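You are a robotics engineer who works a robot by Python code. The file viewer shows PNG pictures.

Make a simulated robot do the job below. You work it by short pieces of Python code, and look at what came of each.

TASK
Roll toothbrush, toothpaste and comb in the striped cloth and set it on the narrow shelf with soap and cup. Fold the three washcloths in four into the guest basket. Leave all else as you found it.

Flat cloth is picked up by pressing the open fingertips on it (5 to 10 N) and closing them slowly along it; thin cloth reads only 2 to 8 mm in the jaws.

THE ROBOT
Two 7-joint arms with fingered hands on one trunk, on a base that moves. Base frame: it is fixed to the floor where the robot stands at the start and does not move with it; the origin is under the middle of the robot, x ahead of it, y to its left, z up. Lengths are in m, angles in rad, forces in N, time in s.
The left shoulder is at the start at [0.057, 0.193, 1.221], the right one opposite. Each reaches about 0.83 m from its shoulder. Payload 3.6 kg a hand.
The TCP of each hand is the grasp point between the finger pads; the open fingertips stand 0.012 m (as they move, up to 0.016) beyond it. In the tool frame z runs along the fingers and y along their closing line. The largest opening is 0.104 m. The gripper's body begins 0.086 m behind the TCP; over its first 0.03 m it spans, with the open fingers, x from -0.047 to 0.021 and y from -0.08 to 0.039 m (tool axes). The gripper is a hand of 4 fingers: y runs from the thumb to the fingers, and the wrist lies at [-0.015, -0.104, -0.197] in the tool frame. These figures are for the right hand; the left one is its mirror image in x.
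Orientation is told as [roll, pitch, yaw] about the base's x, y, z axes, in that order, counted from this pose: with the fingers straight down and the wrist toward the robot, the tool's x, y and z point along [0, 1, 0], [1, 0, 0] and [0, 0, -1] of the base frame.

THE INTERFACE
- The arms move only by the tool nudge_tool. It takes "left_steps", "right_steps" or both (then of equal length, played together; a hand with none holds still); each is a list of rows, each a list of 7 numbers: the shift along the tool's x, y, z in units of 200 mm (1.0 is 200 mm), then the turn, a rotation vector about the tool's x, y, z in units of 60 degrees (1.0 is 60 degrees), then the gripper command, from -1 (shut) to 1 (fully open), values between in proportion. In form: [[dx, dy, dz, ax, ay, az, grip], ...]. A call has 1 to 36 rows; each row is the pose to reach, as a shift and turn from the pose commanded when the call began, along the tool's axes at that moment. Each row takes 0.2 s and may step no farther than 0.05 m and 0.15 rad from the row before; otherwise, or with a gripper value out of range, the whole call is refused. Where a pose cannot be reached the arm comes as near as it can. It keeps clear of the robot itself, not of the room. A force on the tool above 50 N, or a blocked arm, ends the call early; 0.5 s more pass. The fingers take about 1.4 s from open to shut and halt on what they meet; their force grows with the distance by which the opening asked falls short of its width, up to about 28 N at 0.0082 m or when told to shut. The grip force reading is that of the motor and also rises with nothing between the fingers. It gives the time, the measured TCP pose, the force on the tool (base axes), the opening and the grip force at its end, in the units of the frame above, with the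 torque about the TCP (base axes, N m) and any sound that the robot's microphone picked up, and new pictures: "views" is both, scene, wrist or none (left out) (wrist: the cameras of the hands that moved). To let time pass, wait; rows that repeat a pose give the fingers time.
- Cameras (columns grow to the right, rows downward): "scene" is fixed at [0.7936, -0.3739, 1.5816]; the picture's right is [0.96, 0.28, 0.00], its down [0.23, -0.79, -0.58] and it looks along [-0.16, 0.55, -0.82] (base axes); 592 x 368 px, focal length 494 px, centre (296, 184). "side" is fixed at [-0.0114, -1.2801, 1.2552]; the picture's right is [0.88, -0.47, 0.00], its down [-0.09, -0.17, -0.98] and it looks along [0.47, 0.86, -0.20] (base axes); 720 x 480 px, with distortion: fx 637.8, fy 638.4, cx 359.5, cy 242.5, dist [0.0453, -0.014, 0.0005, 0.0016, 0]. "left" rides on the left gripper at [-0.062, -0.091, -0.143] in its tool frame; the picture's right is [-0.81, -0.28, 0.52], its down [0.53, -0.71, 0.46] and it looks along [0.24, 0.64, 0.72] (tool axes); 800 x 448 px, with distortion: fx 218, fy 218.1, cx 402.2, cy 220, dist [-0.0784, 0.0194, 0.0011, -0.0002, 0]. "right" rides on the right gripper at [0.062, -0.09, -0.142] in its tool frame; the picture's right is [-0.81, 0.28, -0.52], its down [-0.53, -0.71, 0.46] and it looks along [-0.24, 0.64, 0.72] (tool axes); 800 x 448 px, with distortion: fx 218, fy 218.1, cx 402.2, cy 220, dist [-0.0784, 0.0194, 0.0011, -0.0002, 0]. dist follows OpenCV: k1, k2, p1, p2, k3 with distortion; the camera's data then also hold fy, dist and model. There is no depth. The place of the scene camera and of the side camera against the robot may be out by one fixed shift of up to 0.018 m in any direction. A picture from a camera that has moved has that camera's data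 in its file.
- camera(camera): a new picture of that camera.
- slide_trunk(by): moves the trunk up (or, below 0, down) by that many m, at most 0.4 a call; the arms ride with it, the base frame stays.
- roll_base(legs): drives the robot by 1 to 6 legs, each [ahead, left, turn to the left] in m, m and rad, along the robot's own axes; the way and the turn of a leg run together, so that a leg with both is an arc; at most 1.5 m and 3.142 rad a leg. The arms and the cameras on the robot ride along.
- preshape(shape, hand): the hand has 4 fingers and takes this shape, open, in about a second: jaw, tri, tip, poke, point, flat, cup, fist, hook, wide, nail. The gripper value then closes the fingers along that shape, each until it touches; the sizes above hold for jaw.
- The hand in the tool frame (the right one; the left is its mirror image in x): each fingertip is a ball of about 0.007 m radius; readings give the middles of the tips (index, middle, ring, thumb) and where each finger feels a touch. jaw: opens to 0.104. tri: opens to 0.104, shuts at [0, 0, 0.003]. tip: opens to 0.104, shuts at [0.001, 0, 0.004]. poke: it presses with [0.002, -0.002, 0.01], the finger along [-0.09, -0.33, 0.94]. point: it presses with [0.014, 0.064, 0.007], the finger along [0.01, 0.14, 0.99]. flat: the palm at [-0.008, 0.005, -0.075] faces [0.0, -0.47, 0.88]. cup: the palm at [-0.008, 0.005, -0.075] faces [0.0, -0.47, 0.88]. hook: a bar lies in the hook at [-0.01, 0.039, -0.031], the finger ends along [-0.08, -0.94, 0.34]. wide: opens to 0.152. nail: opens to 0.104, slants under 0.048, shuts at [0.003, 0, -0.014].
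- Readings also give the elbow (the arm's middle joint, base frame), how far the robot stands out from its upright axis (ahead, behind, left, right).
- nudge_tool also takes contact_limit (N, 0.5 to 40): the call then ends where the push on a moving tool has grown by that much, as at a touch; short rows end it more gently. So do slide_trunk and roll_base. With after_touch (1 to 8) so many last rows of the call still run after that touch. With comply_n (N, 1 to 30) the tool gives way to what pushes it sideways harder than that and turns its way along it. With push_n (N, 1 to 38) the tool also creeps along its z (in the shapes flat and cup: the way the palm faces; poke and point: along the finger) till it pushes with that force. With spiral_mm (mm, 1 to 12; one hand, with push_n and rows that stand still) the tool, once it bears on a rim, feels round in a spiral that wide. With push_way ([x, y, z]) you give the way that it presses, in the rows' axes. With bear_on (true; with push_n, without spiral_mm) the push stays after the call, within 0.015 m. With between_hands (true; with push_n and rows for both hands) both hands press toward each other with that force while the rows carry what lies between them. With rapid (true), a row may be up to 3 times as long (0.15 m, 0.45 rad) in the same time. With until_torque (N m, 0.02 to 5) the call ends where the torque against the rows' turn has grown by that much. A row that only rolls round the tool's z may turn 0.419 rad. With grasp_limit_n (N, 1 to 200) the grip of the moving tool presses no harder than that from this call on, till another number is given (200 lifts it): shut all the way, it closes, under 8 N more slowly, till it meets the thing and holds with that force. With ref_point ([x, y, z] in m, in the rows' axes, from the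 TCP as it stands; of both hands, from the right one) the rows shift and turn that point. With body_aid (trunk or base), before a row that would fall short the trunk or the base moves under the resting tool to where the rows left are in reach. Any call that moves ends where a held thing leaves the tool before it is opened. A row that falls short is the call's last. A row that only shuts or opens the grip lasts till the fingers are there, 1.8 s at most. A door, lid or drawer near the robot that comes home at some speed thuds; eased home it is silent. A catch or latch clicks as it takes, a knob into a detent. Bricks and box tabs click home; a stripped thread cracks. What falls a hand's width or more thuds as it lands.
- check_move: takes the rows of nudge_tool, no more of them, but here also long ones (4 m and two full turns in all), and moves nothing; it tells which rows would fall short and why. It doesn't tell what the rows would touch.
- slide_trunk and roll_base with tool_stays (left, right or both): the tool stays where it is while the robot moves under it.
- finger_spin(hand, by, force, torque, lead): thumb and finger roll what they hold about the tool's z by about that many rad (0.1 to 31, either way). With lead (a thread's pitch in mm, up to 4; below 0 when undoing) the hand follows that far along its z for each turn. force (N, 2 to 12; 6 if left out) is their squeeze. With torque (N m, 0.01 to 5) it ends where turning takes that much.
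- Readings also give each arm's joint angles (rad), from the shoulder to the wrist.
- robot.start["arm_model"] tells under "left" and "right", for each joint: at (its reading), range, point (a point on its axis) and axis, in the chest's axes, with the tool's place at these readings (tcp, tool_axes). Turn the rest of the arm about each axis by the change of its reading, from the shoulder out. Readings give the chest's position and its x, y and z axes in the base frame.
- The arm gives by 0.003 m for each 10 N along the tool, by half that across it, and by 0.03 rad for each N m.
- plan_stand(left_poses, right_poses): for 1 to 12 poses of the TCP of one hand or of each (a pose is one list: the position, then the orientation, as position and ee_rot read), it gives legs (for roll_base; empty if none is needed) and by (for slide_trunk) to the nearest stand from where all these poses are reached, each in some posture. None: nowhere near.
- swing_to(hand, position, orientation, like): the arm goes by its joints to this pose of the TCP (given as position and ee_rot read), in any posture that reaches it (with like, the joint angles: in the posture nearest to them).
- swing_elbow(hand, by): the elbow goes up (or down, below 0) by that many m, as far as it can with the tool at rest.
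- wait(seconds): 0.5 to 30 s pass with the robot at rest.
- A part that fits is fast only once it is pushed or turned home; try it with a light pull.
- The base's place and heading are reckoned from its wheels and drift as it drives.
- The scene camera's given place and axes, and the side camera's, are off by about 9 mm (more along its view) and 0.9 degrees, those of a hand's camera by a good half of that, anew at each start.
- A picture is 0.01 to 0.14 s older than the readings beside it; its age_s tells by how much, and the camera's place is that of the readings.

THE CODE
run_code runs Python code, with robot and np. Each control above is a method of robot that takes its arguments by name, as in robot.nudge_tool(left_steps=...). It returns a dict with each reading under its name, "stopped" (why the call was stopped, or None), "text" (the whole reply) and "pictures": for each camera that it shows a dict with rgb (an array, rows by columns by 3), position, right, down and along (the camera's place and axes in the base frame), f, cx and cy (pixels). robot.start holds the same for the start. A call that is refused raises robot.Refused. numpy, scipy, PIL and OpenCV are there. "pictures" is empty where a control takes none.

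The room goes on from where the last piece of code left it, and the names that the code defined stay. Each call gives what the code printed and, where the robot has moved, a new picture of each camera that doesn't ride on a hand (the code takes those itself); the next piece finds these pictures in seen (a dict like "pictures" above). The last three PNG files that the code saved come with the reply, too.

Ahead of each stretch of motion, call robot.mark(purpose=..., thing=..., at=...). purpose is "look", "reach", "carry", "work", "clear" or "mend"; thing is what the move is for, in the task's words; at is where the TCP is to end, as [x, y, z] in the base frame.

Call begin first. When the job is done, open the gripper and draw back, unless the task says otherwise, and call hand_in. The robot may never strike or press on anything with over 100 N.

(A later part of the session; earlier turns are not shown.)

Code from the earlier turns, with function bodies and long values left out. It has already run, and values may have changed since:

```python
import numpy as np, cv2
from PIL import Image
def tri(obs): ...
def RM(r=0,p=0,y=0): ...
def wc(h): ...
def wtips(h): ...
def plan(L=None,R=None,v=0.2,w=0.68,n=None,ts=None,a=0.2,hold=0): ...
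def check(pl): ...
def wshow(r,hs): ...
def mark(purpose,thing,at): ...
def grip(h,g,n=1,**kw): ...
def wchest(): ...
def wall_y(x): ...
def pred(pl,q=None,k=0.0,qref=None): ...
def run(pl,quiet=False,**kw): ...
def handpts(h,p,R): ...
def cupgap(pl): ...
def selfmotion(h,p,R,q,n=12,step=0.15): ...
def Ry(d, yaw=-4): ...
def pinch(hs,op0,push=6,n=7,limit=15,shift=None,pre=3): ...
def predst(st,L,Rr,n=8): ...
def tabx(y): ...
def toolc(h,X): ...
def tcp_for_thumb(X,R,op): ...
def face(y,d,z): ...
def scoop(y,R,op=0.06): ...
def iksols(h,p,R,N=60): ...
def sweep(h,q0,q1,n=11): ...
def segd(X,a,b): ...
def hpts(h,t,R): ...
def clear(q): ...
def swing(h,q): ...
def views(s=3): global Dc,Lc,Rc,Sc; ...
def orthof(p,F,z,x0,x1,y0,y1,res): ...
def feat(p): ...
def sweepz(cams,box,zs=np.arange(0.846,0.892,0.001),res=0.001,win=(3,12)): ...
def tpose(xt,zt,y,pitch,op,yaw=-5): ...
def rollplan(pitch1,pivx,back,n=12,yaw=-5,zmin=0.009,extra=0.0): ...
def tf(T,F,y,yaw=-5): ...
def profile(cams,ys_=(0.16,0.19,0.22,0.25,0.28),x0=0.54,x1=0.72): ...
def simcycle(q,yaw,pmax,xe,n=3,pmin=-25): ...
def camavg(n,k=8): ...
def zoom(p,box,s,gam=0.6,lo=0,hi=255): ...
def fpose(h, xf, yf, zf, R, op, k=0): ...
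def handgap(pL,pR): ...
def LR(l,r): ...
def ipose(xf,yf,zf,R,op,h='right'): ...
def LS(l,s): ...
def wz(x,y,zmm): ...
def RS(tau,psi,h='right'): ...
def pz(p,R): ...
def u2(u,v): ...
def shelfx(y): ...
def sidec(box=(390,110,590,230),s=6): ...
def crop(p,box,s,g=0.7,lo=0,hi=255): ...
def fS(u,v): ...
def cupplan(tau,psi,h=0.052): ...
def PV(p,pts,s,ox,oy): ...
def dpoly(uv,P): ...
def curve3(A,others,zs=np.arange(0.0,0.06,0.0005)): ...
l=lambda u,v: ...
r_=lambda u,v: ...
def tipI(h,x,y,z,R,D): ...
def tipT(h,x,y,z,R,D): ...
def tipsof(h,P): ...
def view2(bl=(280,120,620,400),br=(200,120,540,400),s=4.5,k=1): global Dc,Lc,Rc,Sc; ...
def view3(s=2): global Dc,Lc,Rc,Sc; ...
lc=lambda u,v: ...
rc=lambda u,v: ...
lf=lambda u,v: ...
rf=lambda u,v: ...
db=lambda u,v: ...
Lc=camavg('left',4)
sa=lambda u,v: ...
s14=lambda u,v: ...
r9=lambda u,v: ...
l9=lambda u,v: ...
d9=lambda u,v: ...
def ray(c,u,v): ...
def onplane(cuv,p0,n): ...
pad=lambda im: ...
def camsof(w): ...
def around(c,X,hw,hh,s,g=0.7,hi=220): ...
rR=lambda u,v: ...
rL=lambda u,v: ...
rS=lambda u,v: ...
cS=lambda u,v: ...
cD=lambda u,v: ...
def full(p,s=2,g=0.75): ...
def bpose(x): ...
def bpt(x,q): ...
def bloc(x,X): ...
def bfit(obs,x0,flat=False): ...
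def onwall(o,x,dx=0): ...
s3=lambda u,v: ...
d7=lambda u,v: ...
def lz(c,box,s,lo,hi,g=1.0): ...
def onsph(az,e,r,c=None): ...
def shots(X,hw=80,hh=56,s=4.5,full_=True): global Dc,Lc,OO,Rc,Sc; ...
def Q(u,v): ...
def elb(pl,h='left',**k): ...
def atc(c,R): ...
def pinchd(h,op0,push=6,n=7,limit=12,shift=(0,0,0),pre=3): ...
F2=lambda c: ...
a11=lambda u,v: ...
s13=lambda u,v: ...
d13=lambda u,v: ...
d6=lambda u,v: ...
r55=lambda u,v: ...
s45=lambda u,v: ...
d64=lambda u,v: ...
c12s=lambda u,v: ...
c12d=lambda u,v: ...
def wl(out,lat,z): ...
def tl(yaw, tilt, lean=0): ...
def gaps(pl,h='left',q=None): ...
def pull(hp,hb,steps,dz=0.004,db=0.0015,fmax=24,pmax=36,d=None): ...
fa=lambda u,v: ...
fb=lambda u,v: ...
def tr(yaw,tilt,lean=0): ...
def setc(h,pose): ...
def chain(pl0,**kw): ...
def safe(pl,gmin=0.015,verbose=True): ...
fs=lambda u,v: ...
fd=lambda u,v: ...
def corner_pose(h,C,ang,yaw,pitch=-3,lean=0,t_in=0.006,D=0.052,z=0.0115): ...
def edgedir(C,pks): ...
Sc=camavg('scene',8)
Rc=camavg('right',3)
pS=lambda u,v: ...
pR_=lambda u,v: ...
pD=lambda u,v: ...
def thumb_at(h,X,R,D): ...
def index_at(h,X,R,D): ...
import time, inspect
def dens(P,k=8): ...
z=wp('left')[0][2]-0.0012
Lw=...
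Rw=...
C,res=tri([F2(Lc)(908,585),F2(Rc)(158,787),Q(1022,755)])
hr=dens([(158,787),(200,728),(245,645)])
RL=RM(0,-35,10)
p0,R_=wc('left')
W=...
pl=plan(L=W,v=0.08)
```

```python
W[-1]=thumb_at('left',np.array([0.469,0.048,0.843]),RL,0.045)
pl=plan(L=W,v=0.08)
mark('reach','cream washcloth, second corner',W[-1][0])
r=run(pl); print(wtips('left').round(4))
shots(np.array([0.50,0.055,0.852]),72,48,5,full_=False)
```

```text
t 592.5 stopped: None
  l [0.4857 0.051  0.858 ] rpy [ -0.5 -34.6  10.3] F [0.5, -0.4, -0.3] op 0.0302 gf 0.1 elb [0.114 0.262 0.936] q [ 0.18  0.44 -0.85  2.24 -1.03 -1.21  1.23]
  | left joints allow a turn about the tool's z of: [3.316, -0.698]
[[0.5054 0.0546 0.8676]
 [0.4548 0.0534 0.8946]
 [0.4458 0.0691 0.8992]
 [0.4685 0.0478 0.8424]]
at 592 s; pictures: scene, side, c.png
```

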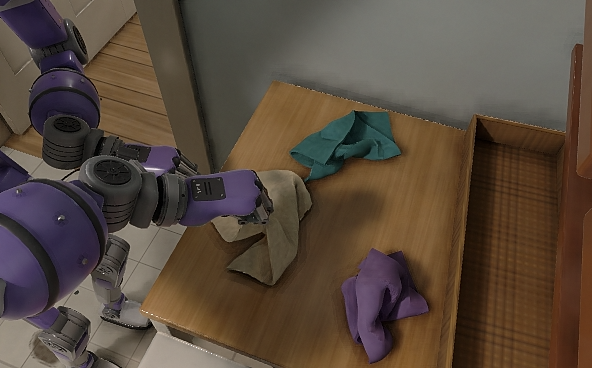

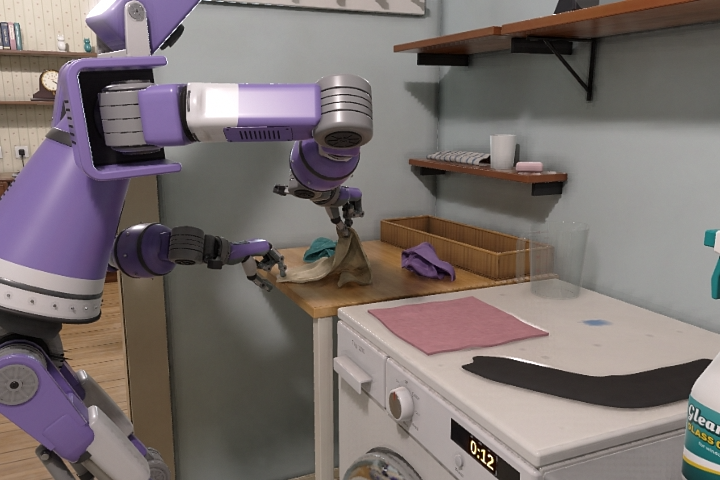

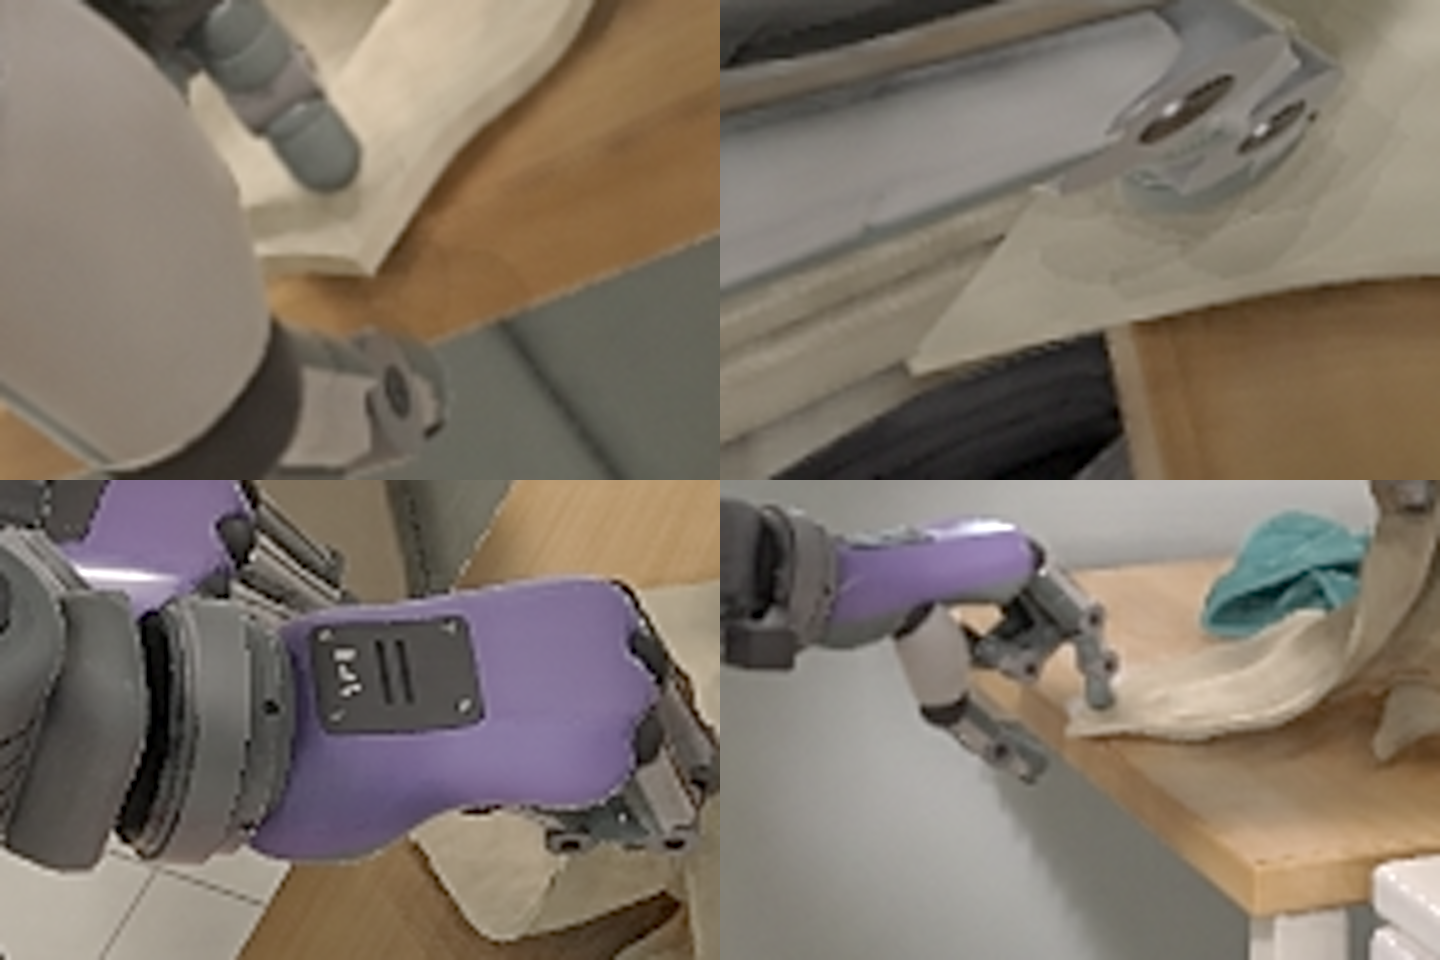

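```python
print(tri([Q(372,272),Q(912,372),Q(1065,735)]))
def rowsI(h,R,spec): return [index_at(h,np.array(X,float),R,D) for X,D in spec]
spec=[((0.512,0.056,0.867),0.045),((0.518,0.0575,0.865),0.045),((0.520,0.058,0.8615),0.045),((0.519,0.058,0.859),0.045),((0.514,0.057,0.859),0.044),((0.509,0.056,0.859),0.041),((0.505,0.0555,0.859),0.036),((0.504,0.055,0.8595),0.030),((0.503,0.055,0.860),0.024),((0.5025,0.055,0.861),0.019),((0.502,0.055,0.862),0.0145),((0.502,0.055,0.862),0.0145)]
pl={'left':rowsI('left',RL,spec)}
mark('reach','cream washcloth, second corner',pl['left'][-1][0])
r=run(pl,grasp_limit_n=12); print(wtips('left').round(4))
shots(np.array([0.50,0.055,0.855]),72,48,5,full_=False)
```

```text
(array([0.48923307, 0.05059677, 0.85125919]), [0.7, 0.8, 1.3])
t 595.3 stopped: None
  l [0.4934 0.0546 0.8614] rpy [ -0.5 -34.6  10.3] F [-0.2, 0.0, 1.3] op 0.0001 gf 7.2 elb [0.119 0.261 0.933] q [ 0.19  0.43 -0.83  2.24 -1.   -1.2   1.21]
  | left joints allow a turn about the tool's z of: [3.316, -0.698]
[[0.5027 0.0548 0.862 ]
 [0.4617 0.0592 0.8978]
 [0.4535 0.0727 0.9026]
 [0.4882 0.0547 0.8533]]
at 596 s; pictures: scene, side, c.png
```

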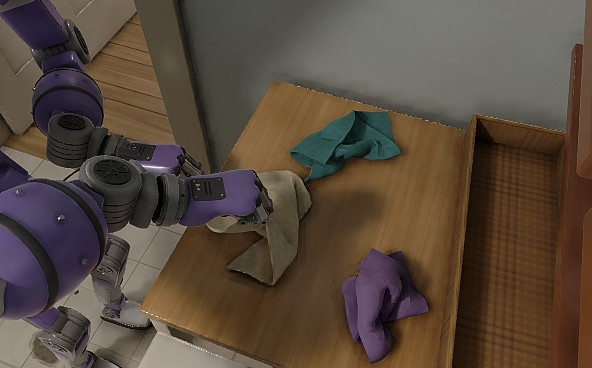

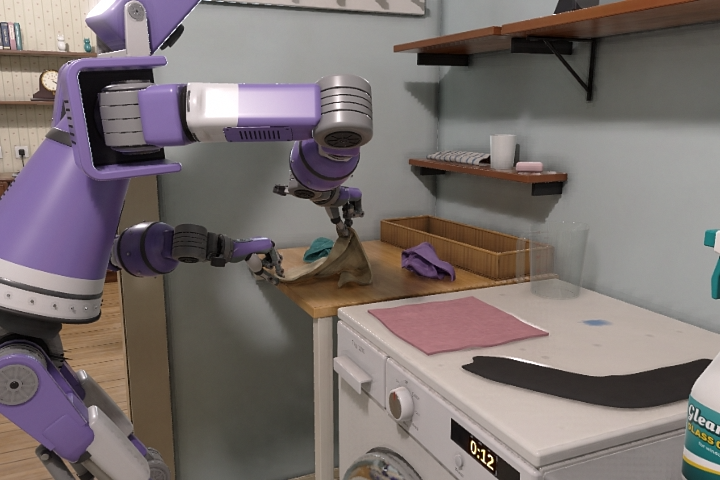

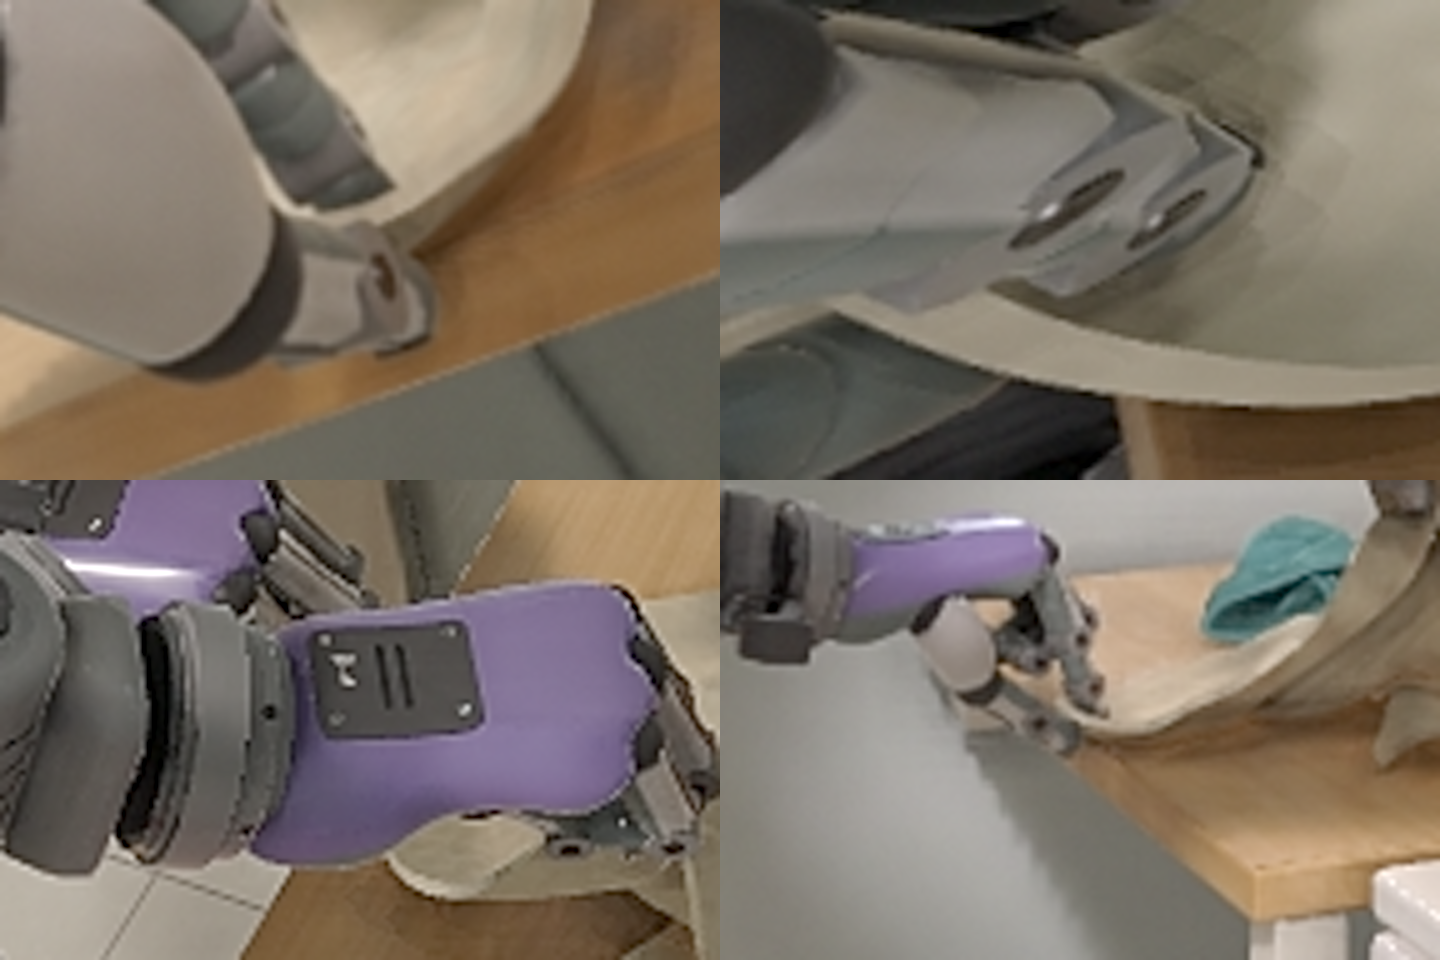

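```python
def bi(x,z,yc,half,al,pt,g=-1,dx=0.0):
    return (np.array([x+dx,yc+half,z]),RM(-al,pt,0),g),(np.array([x-dx,yc-half,z]),RM(al,pt,0),g)
def biplan(ps,**kw): return dict(L=[p[0] for p in ps],R=[p[1] for p in ps],**kw)
yc=-0.015
l0=wc('left'); r0=wc('right')
lift=[((l0[0]+[0.012,0.004,0.045],RM(-4,-32,8),-1),(r0[0]+[-0.008,-0.02,0.025],RM(4,-24,25),-1)),
      ((np.array([0.54,0.07,1.0]),RM(-18,-26,3),-1),(np.array([0.60,-0.085,1.05]),RM(18,-22,10),-1)),
      bi(0.575,1.10,yc,0.095,28,-20)]
pl=plan(**biplan(lift),v=0.15)
safe(pl); gaps(pl)
print([round(float(np.linalg.norm(a[0]-b[0])),3) for a,b in zip(pl['left'],pl['right'])])
pl2=chain(pl,**biplan([bi(0.61,1.06,yc,0.095,28,-15),bi(0.705,0.965,yc,0.095,28,-10)]))
pl3=chain(pl2,**biplan([bi(0.65,0.935,yc,0.095,28,-22),bi(0.595,0.87,yc,0.095,28,-30)]))
safe(pl3); gaps(pl3)
```

```text
rows 12 handgap mm [ 92  92  93  98  92  94 103 113 127 142 152 155]
  left err 0.0146 q4 2.26..2.51 q6 -1.28..-0.76 elbow end [0.282 0.437 1.264] zmin 0.934 wall gap elbow -0.104 wrist 0.142
  right err 0.0002 q4 2.02..2.46 q6 -0.95..-0.87 elbow end [ 0.34 -0.49  1.27] zmin 1.231 
  safe: False
  elb [  80   74   65   51   30  -44  -86  -94  -99 -103 -104 -104]
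  wr  [299 292 279 262 239 216 193 176 163 152 144 142]
  qmin [ 0.19  0.44 -2.07  2.26 -0.99 -1.28  1.02] qmax [ 2.4   1.23 -0.65  2.51  0.56 -0.76  1.96] err 0.0146
[0.192, 0.188, 0.181, 0.174, 0.169, 0.167, 0.169, 0.172, 0.177, 0.184, 0.188, 0.19]
rows 24 handgap mm [ 92  92  93  98  92  94 103 113 127 142 152 155 155 155 155 155 155 155
 155 155 155 155 155 155]
  left err 0.0146 q4 1.76..2.51 q6 -1.28..-0.39 elbow end [0.297 0.406 1.104] zmin 0.934 wall gap elbow -0.104 wrist 0.132
  right err 0.0002 q4 1.78..2.46 q6 -0.95..-0.52 elbow end [ 0.342 -0.46   1.097] zmin 1.097 
  safe: False
  elb [  80   74   65   51   30  -44  -86  -94  -99 -103 -104 -104 -102  -95
  -87  -77  -64  -49  -42  -57  -72  -78  -77  -75]
  wr  [299 292 279 262 239 216 193 176 163 152 144 142 142 140 138 136 134 133
 132 134 137 139 141 142]
  qmin [ 0.19  0.44 -2.11  1.76 -0.99 -1.28  1.02] qmax [ 2.4   1.23 -0.65  2.51  0.59 -0.39  2.34] err 0.0146
at 596 s; pictures: none, as the robot has not moved
```

```python
def bi(x,z,yc,half,al,pt,g=-1,ar=None,yl=0,yr=0):
    return (np.array([x,yc+half,z]),RM(-al,pt,yl),g),(np.array([x,yc-half,z]),RM(al if ar is None else ar,pt,yr),g)
yc=-0.03
for al,pt in ((28,-20),(20,-20),(12,-20),(20,-35),(20,-8)):
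    lift=[((l0[0]+[0.025,0.004,0.04],RM(-2,-33,8),-1),(r0[0]+[0.004,-0.025,0.022],RM(4,-24,25),-1)),
      ((np.array([0.59,0.065,0.99]),RM(-al*0.5,-28,4),-1),(np.array([0.645,-0.10,1.045]),RM(18,-22,10),-1)),
      bi(0.64,1.095,yc,0.095,al,pt,ar=28)]
    pl=plan(**biplan(lift),v=0.15)
    pl2=chain(pl,**biplan([bi(0.675,1.055,yc,0.095,al,pt,ar=28),bi(0.765,0.965,yc,0.095,al,-15,ar=28)]))
    pl3=chain(pl2,**biplan([bi(0.71,0.935,yc,0.095,al,-22,ar=28),bi(0.655,0.87,yc,0.095,al,-30,ar=28)]))
    print(al,pt); o=gaps(pl3); print(o[len(pl['left'])-1][2][3].round(3))
```

```text
28 -20
  elb [81 78 72 65 56 44 34 26 20 15 13 12 12 14 19 25 33 43 54 59 53 45 44 47
 51]
  wr  [300 295 286 274 258 240 223 208 193 178 164 156 153 152 151 150 148 146
 144 144 145 148 150 152 153]
  qmin [ 0.2   0.42 -0.82  1.51 -0.99 -1.34  0.52] qmax [ 1.08  0.59 -0.32  2.41  0.69 -0.46  1.2 ] err 0.0002
[0.331 0.317 1.02 ]
20 -20
  elb [80 77 72 66 59 53 47 43 40 39 39 39 40 41 44 49 55 64 73 78 72 64 62 66
 71]
  wr  [300 295 286 275 262 248 234 222 211 198 187 180 177 177 176 175 173 171
 169 168 170 172 175 177 178]
  qmin [ 0.2   0.36 -0.82  1.55 -0.99 -1.52  0.53] qmax [ 1.08  0.51 -0.34  2.41  0.53 -0.6   1.2 ] err 0.0001
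[0.349 0.288 1.013]
12 -20
  elb [80 77 72 67 64 61 59 59 60 62 65 67 68 68 69 72 77 84 92 96 91 82 79 81
 86]
  wr  [300 294 285 276 266 256 246 238 229 220 211 205 204 203 202 201 199 197
 195 194 196 198 201 203 204]
  qmin [ 0.2   0.29 -0.82  1.57 -0.99 -1.67  0.52] qmax [ 1.09  0.47 -0.37  2.41  0.37 -0.73  1.2 ] err 0.0002
[0.364 0.259 1.01 ]
20 -35
  elb [80 77 72 66 60 54 48 43 37 32 28 25 24 25 30 35 41 47 58 64 57 48 45 50
 56]
  wr  [300 295 286 275 262 248 234 222 211 199 188 182 179 179 178 176 175 172
 169 168 170 172 175 177 178]
  qmin [ 0.2   0.41 -0.82  1.55 -0.99 -1.34  0.59] qmax [ 1.11  0.56 -0.36  2.41  0.53 -0.59  1.2 ] err 0.0001
[0.304 0.307 0.992]
20 -8
  elb [80 77 72 66 59 52 46 43 42 45 50 54 56 56 59 63 68 74 81 85 80 72 70 74
 78]
  wr  [300 295 286 275 262 248 234 223 211 198 186 178 175 175 174 172 171 170
 169 168 170 172 175 177 178]
  qmin [ 0.2   0.33 -0.82  1.55 -0.99 -1.73  0.5 ] qmax [ 1.16  0.51 -0.32  2.41  0.65 -0.61  1.2 ] err 0.0001
[0.379 0.27  1.033]
at 596 s; pictures: none, as the robot has not moved
```

```python
al,pt=20,-20
lift=[((l0[0]+[0.025,0.004,0.04],RM(-2,-33,8),-1),(r0[0]+[0.004,-0.025,0.022],RM(4,-24,25),-1)),
      ((np.array([0.59,0.065,0.99]),RM(-al*0.5,-28,4),-1),(np.array([0.645,-0.10,1.045]),RM(18,-22,10),-1)),
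      bi(0.64,1.098,yc,0.094,al,pt,ar=28)]
pl=plan(**biplan(lift),v=0.13)
if safe(pl):
    mark('work','cream washcloth: lift and spread for the first fold',lift[-1][0][0])
    r=run(pl)
    shots(np.array([0.64,-0.03,0.98]),120,80,3)
```

```text
rows 15 handgap mm [ 92  92  92  94  95  88  85  86  91  96 104 114 123 129 131]
  left err 0.0001 q4 2.22..2.41 q6 -1.53..-1.20 elbow end [0.351 0.287 1.015] zmin 0.934 wall gap elbow 0.039 wrist 0.178
  right err 0.0001 q4 2.02..2.22 q6 -0.86..-0.75 elbow end [ 0.352 -0.481  1.276] zmin 1.231 
  safe: True
t 599.1 stopped: None
  l [0.6416 0.0641 1.0971] rpy [-20.6 -19.9   0.5] F [-0.2, 0.0, -0.1] op 0.0001 gf 12.2 elb [0.349 0.29  1.016] q [ 1.04  0.49 -0.34  2.22  0.54 -1.52  0.78]
  r [ 0.6414 -0.1236  1.0995] rpy [ 28.3 -19.9  -0. ] F [-0.5, 1.1, -0.3] op 0.0027 gf 11.5 elb [ 0.351 -0.482  1.279] q [ 2.31  0.99 -1.98  2.21  0.56 -0.74  1.87]
  | left joints allow a turn about the tool's z of: [3.84, -0.698]
  | right joints allow a turn about the tool's z of: [1.92, -6.283]
at 600 s; pictures: scene, side, c.png, a.png, b.png
```

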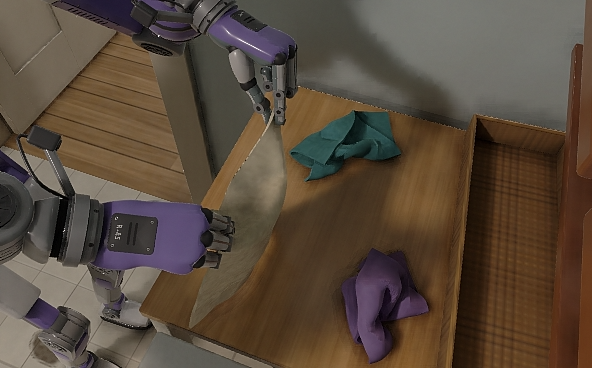

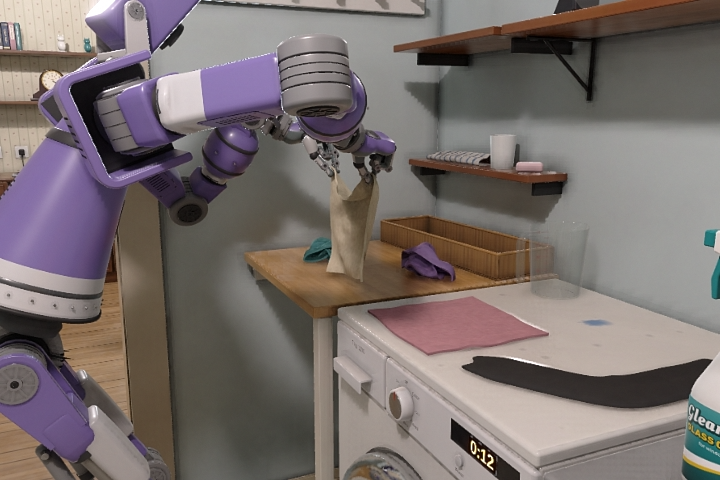

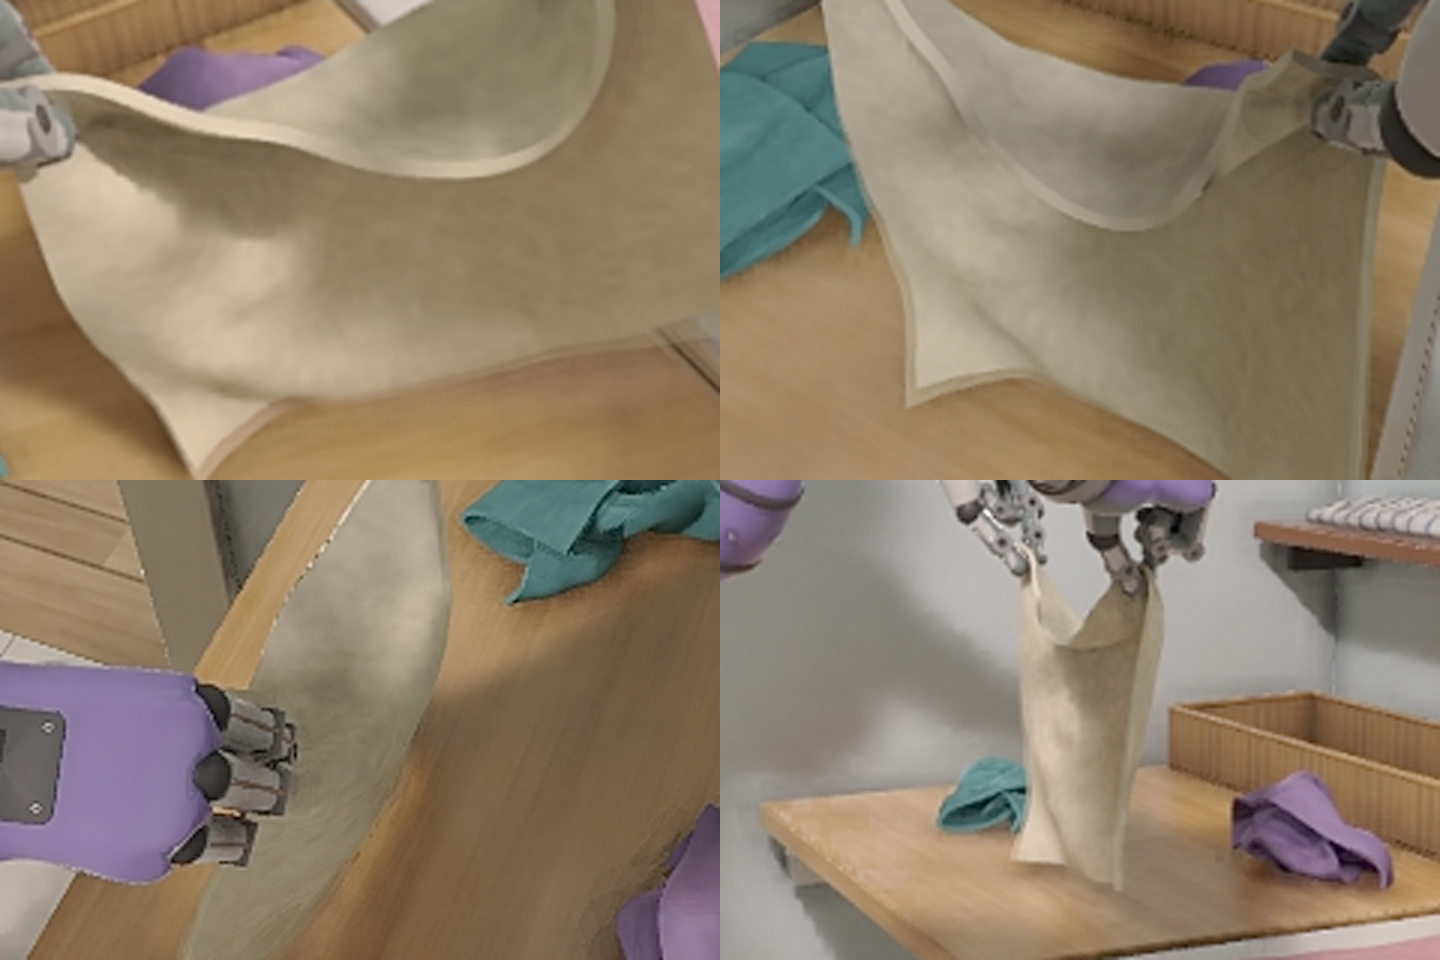

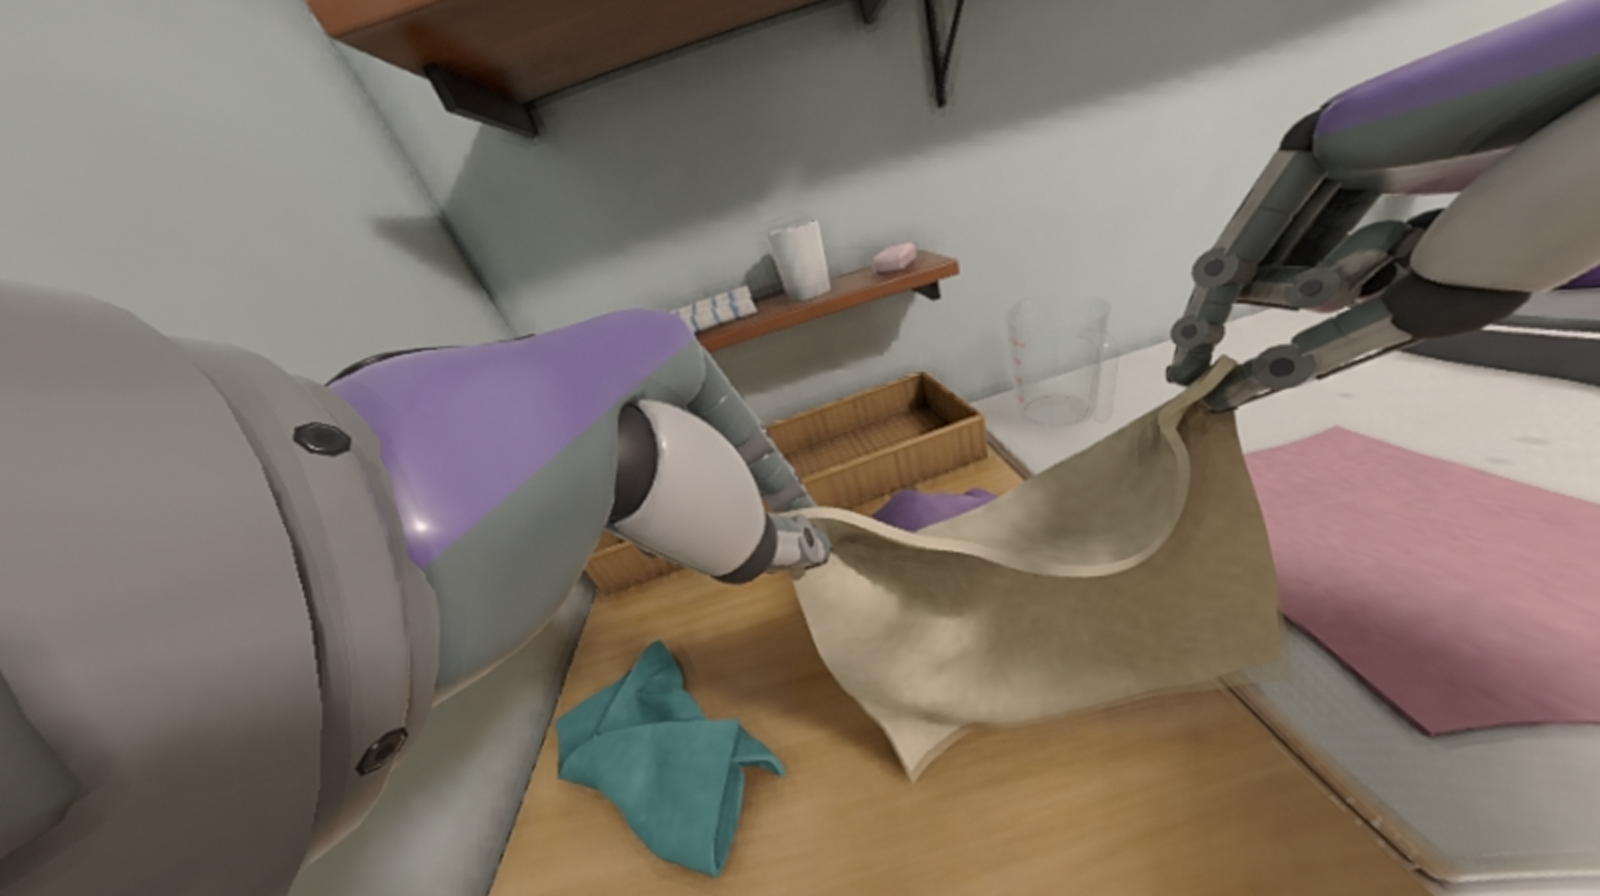

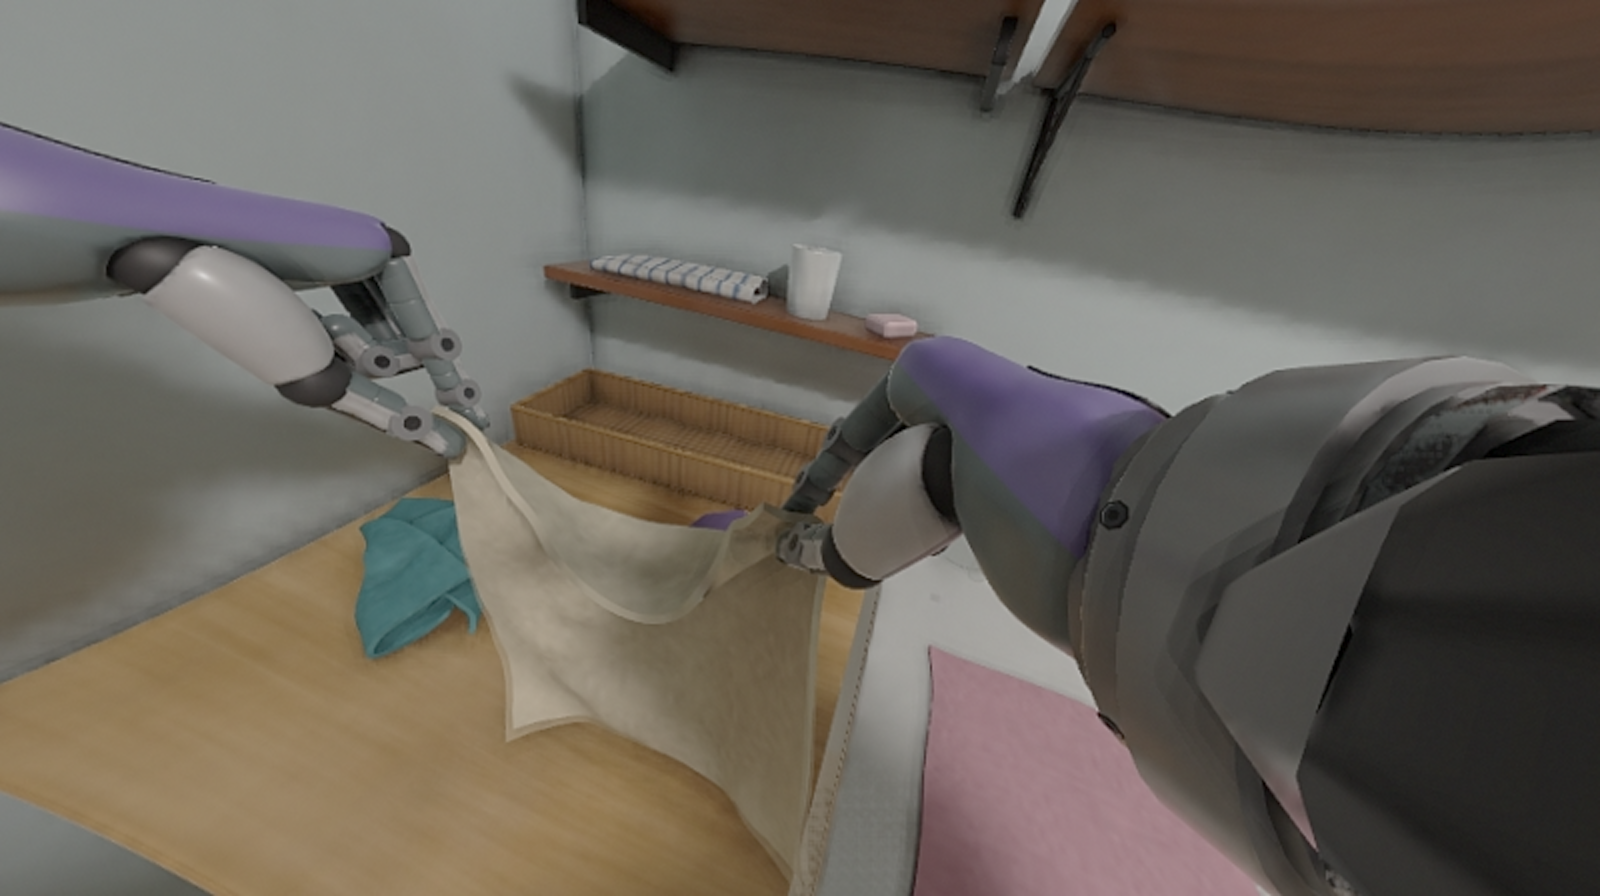

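```python
BL=tri([F2(Lc)(912,780),F2(Rc)(507,740),Q(1012,860)]); print('BL',BL)
BR=tri([(Sc,190,328),Q(1120,890),F2(Lc)(1288,680)]); print('BR',BR)
print('TR',tri([F2(Lc)(1227,357),F2(Rc)(768,503)]), wtips('right')[[0,3]].mean(0))
print('TL',tri([F2(Lc)(765,512),F2(Rc)(433,410)]), wtips('left')[[0,3]].mean(0))
hr=dens([(433,410),(470,428),(495,475),(530,525),(570,575),(610,605),(655,620),(690,605),(712,580),(725,540),(745,515),(768,503)])
P=[]
for u,v in [(810,512),(850,520),(900,535),(960,548),(1020,566),(1080,573),(1130,562),(1165,530),(1183,480),(1172,435),(1175,408),(1205,385)]:
    c=[tri([F2(Lc)(u,v),F2(Rc)(*p)]) for p in hr]; i=np.argmin([x[1][0] for x in c]); print((u,v),hr[i].round(),c[i][0].round(4),c[i][1]); P.append(c[i][0])
Image.fromarray(np.hstack([lz(Lc,(560,150,660,230),7,30,200),lz(Rc,(190,180,290,260),7,30,200)])).save('a.png')
```

```text
BL (array([0.61989924, 0.05425439, 0.85798704]), [12.7, 13.3, 0.9])
BR (array([ 0.59129939, -0.17500324,  0.894181  ]), [4.6, 1.7, 4.4])
TR (array([ 0.62619468, -0.10910852,  1.11421369]), [1.3, 1.3]) [ 0.63919458 -0.11967806  1.09760326]
TL (array([0.6431089 , 0.07486362, 1.10254512]), [2.1, 2.1]) [0.64106932 0.0625796  1.09239175]
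(810, 512) [452. 419.] [0.6382 0.0584 1.1017] [0.0, 0.0]
(850, 520) [479. 446.] [0.6388 0.0445 1.0903] [0.3, 0.3]
(900, 535) [495. 475.] [0.6302 0.0282 1.0826] [0.1, 0.1]
(960, 548) [521. 512.] [0.6225 0.0078 1.0723] [0.0, 0.0]
(1020, 566) [690. 605.] [ 0.6795 -0.0542  0.9708] [0.2, 0.2]
(1080, 573) [621. 609.] [ 0.6194 -0.0452  1.0326] [0.0, 0.0]
(1130, 562) [610. 605.] [ 0.6027 -0.0514  1.0553] [1.3, 1.3]
(1165, 530) [585. 586.] [ 0.591  -0.0514  1.0811] [0.1, 0.1]
(1183, 480) [704. 589.] [ 0.617  -0.0889  1.0683] [0.1, 0.1]
(1172, 435) [499. 481.] [ 0.5806 -0.0343  1.1313] [0.1, 0.1]
(1175, 408) [486. 457.] [ 0.5795 -0.0325  1.1402] [0.2, 0.2]
(1205, 385) [479. 446.] [ 0.576  -0.0355  1.1469] [0.0, 0.0]
at 600 s; pictures: a.png
```

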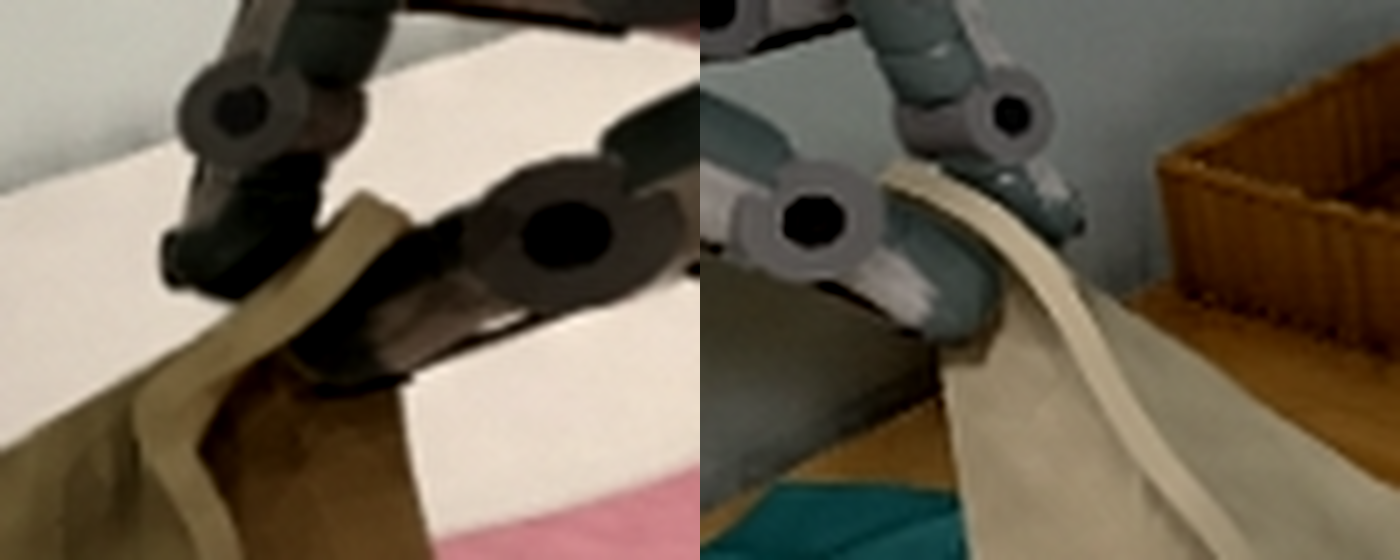

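```python
time.sleep(1.5)
shots(np.array([0.63,-0.04,0.89]),144,96,2.5,full_=False)
```

```text
at 602 s; pictures: c.png
```

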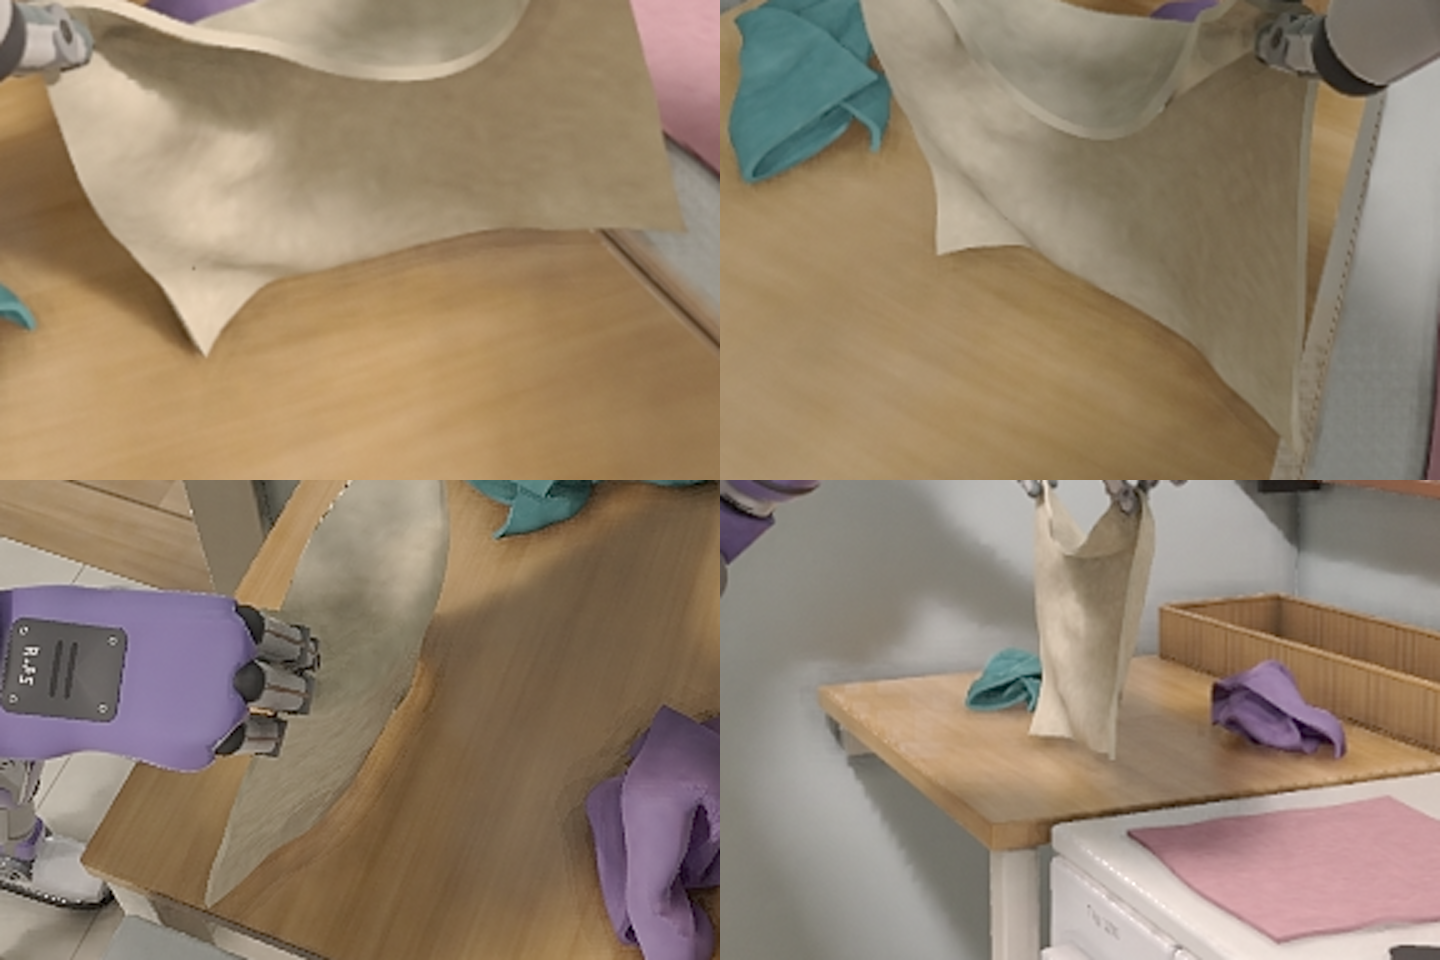

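```python
print('BL',tri([Q(206,358),Q(937,254),Q(1030,735)]), tri([Q(206,358),Q(937,254)]))
print('BR',tri([Q(686,230),Q(207,906),Q(1114,760)]), tri([Q(686,230),Q(1303,470)]))
```

```text
BL (array([0.62280542, 0.05437353, 0.85697082]), [1.0, 1.2, 0.4]) (array([0.62199087, 0.05377179, 0.85974127]), [0.9, 0.9])
BR (array([ 0.58676586, -0.17493663,  0.89226152]), [0.9, 1.4, 1.0]) (array([ 0.58675284, -0.17716452,  0.88747193]), [1.6, 1.6])
at 602 s; pictures: none, as the robot has not moved
```

```python
def b2(x,z,ptl,yl=0.083,yr=-0.135,dz=-0.012,al=20,ar=30,g=-1,dx=0):
    return (np.array([x,yl,z]),RM(-al,ptl,0),g),(np.array([x+dx,yr,z+dz]),RM(ar,ptl,0),g)
pl0=plan(**biplan([b2(0.643,1.103,-20)]),n=4)
pl=chain(pl0,**biplan([b2(0.672,1.078,-18),b2(0.722,1.028,-14),b2(0.760,0.982,-10)]),v=0.09)
if safe(pl):
    mark('work','cream washcloth: first fold',pl['left'][-1][0])
    r=run(pl)
    shots(np.array([0.68,-0.03,0.87]),144,96,2.5)
```

```text
rows 17 handgap mm [137 149 160 167 167 167 167 167 167 167 167 167 167 167 167 167 167]
  left err 0.0002 q4 1.53..2.21 q6 -1.52..-1.19 elbow end [0.378 0.256 1.024] zmin 1.017 wall gap elbow 0.028 wrist 0.150
  right err 0.0001 q4 1.50..2.20 q6 -0.74..-0.26 elbow end [ 0.425 -0.406  1.243] zmin 1.243 
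  safe: True
t 606.0 stopped: None
  l [0.7582 0.0829 0.9837] rpy [-20.5  -9.8   0.3] F [1.1, -0.2, -0.3] op 0.0001 gf 11.5 elb [0.381 0.259 1.02 ] q [ 1.14  0.38 -0.41  1.55  0.6  -1.2   0.52]
  r [ 0.7592 -0.1333  0.9697] rpy [ 29.9 -10.    0.3] F [0.3, 0.4, 0.2] op 0.0026 gf 12.2 elb [ 0.428 -0.406  1.243] q [ 2.13  0.66 -2.16  1.52  0.74 -0.27  1.78]
  | left joints allow a turn about the tool's z of: [1.571, -1.92]
  | right joints allow a turn about the tool's z of: [1.92, -1.396]
at 606 s; pictures: scene, side, c.png, a.png, b.png
```

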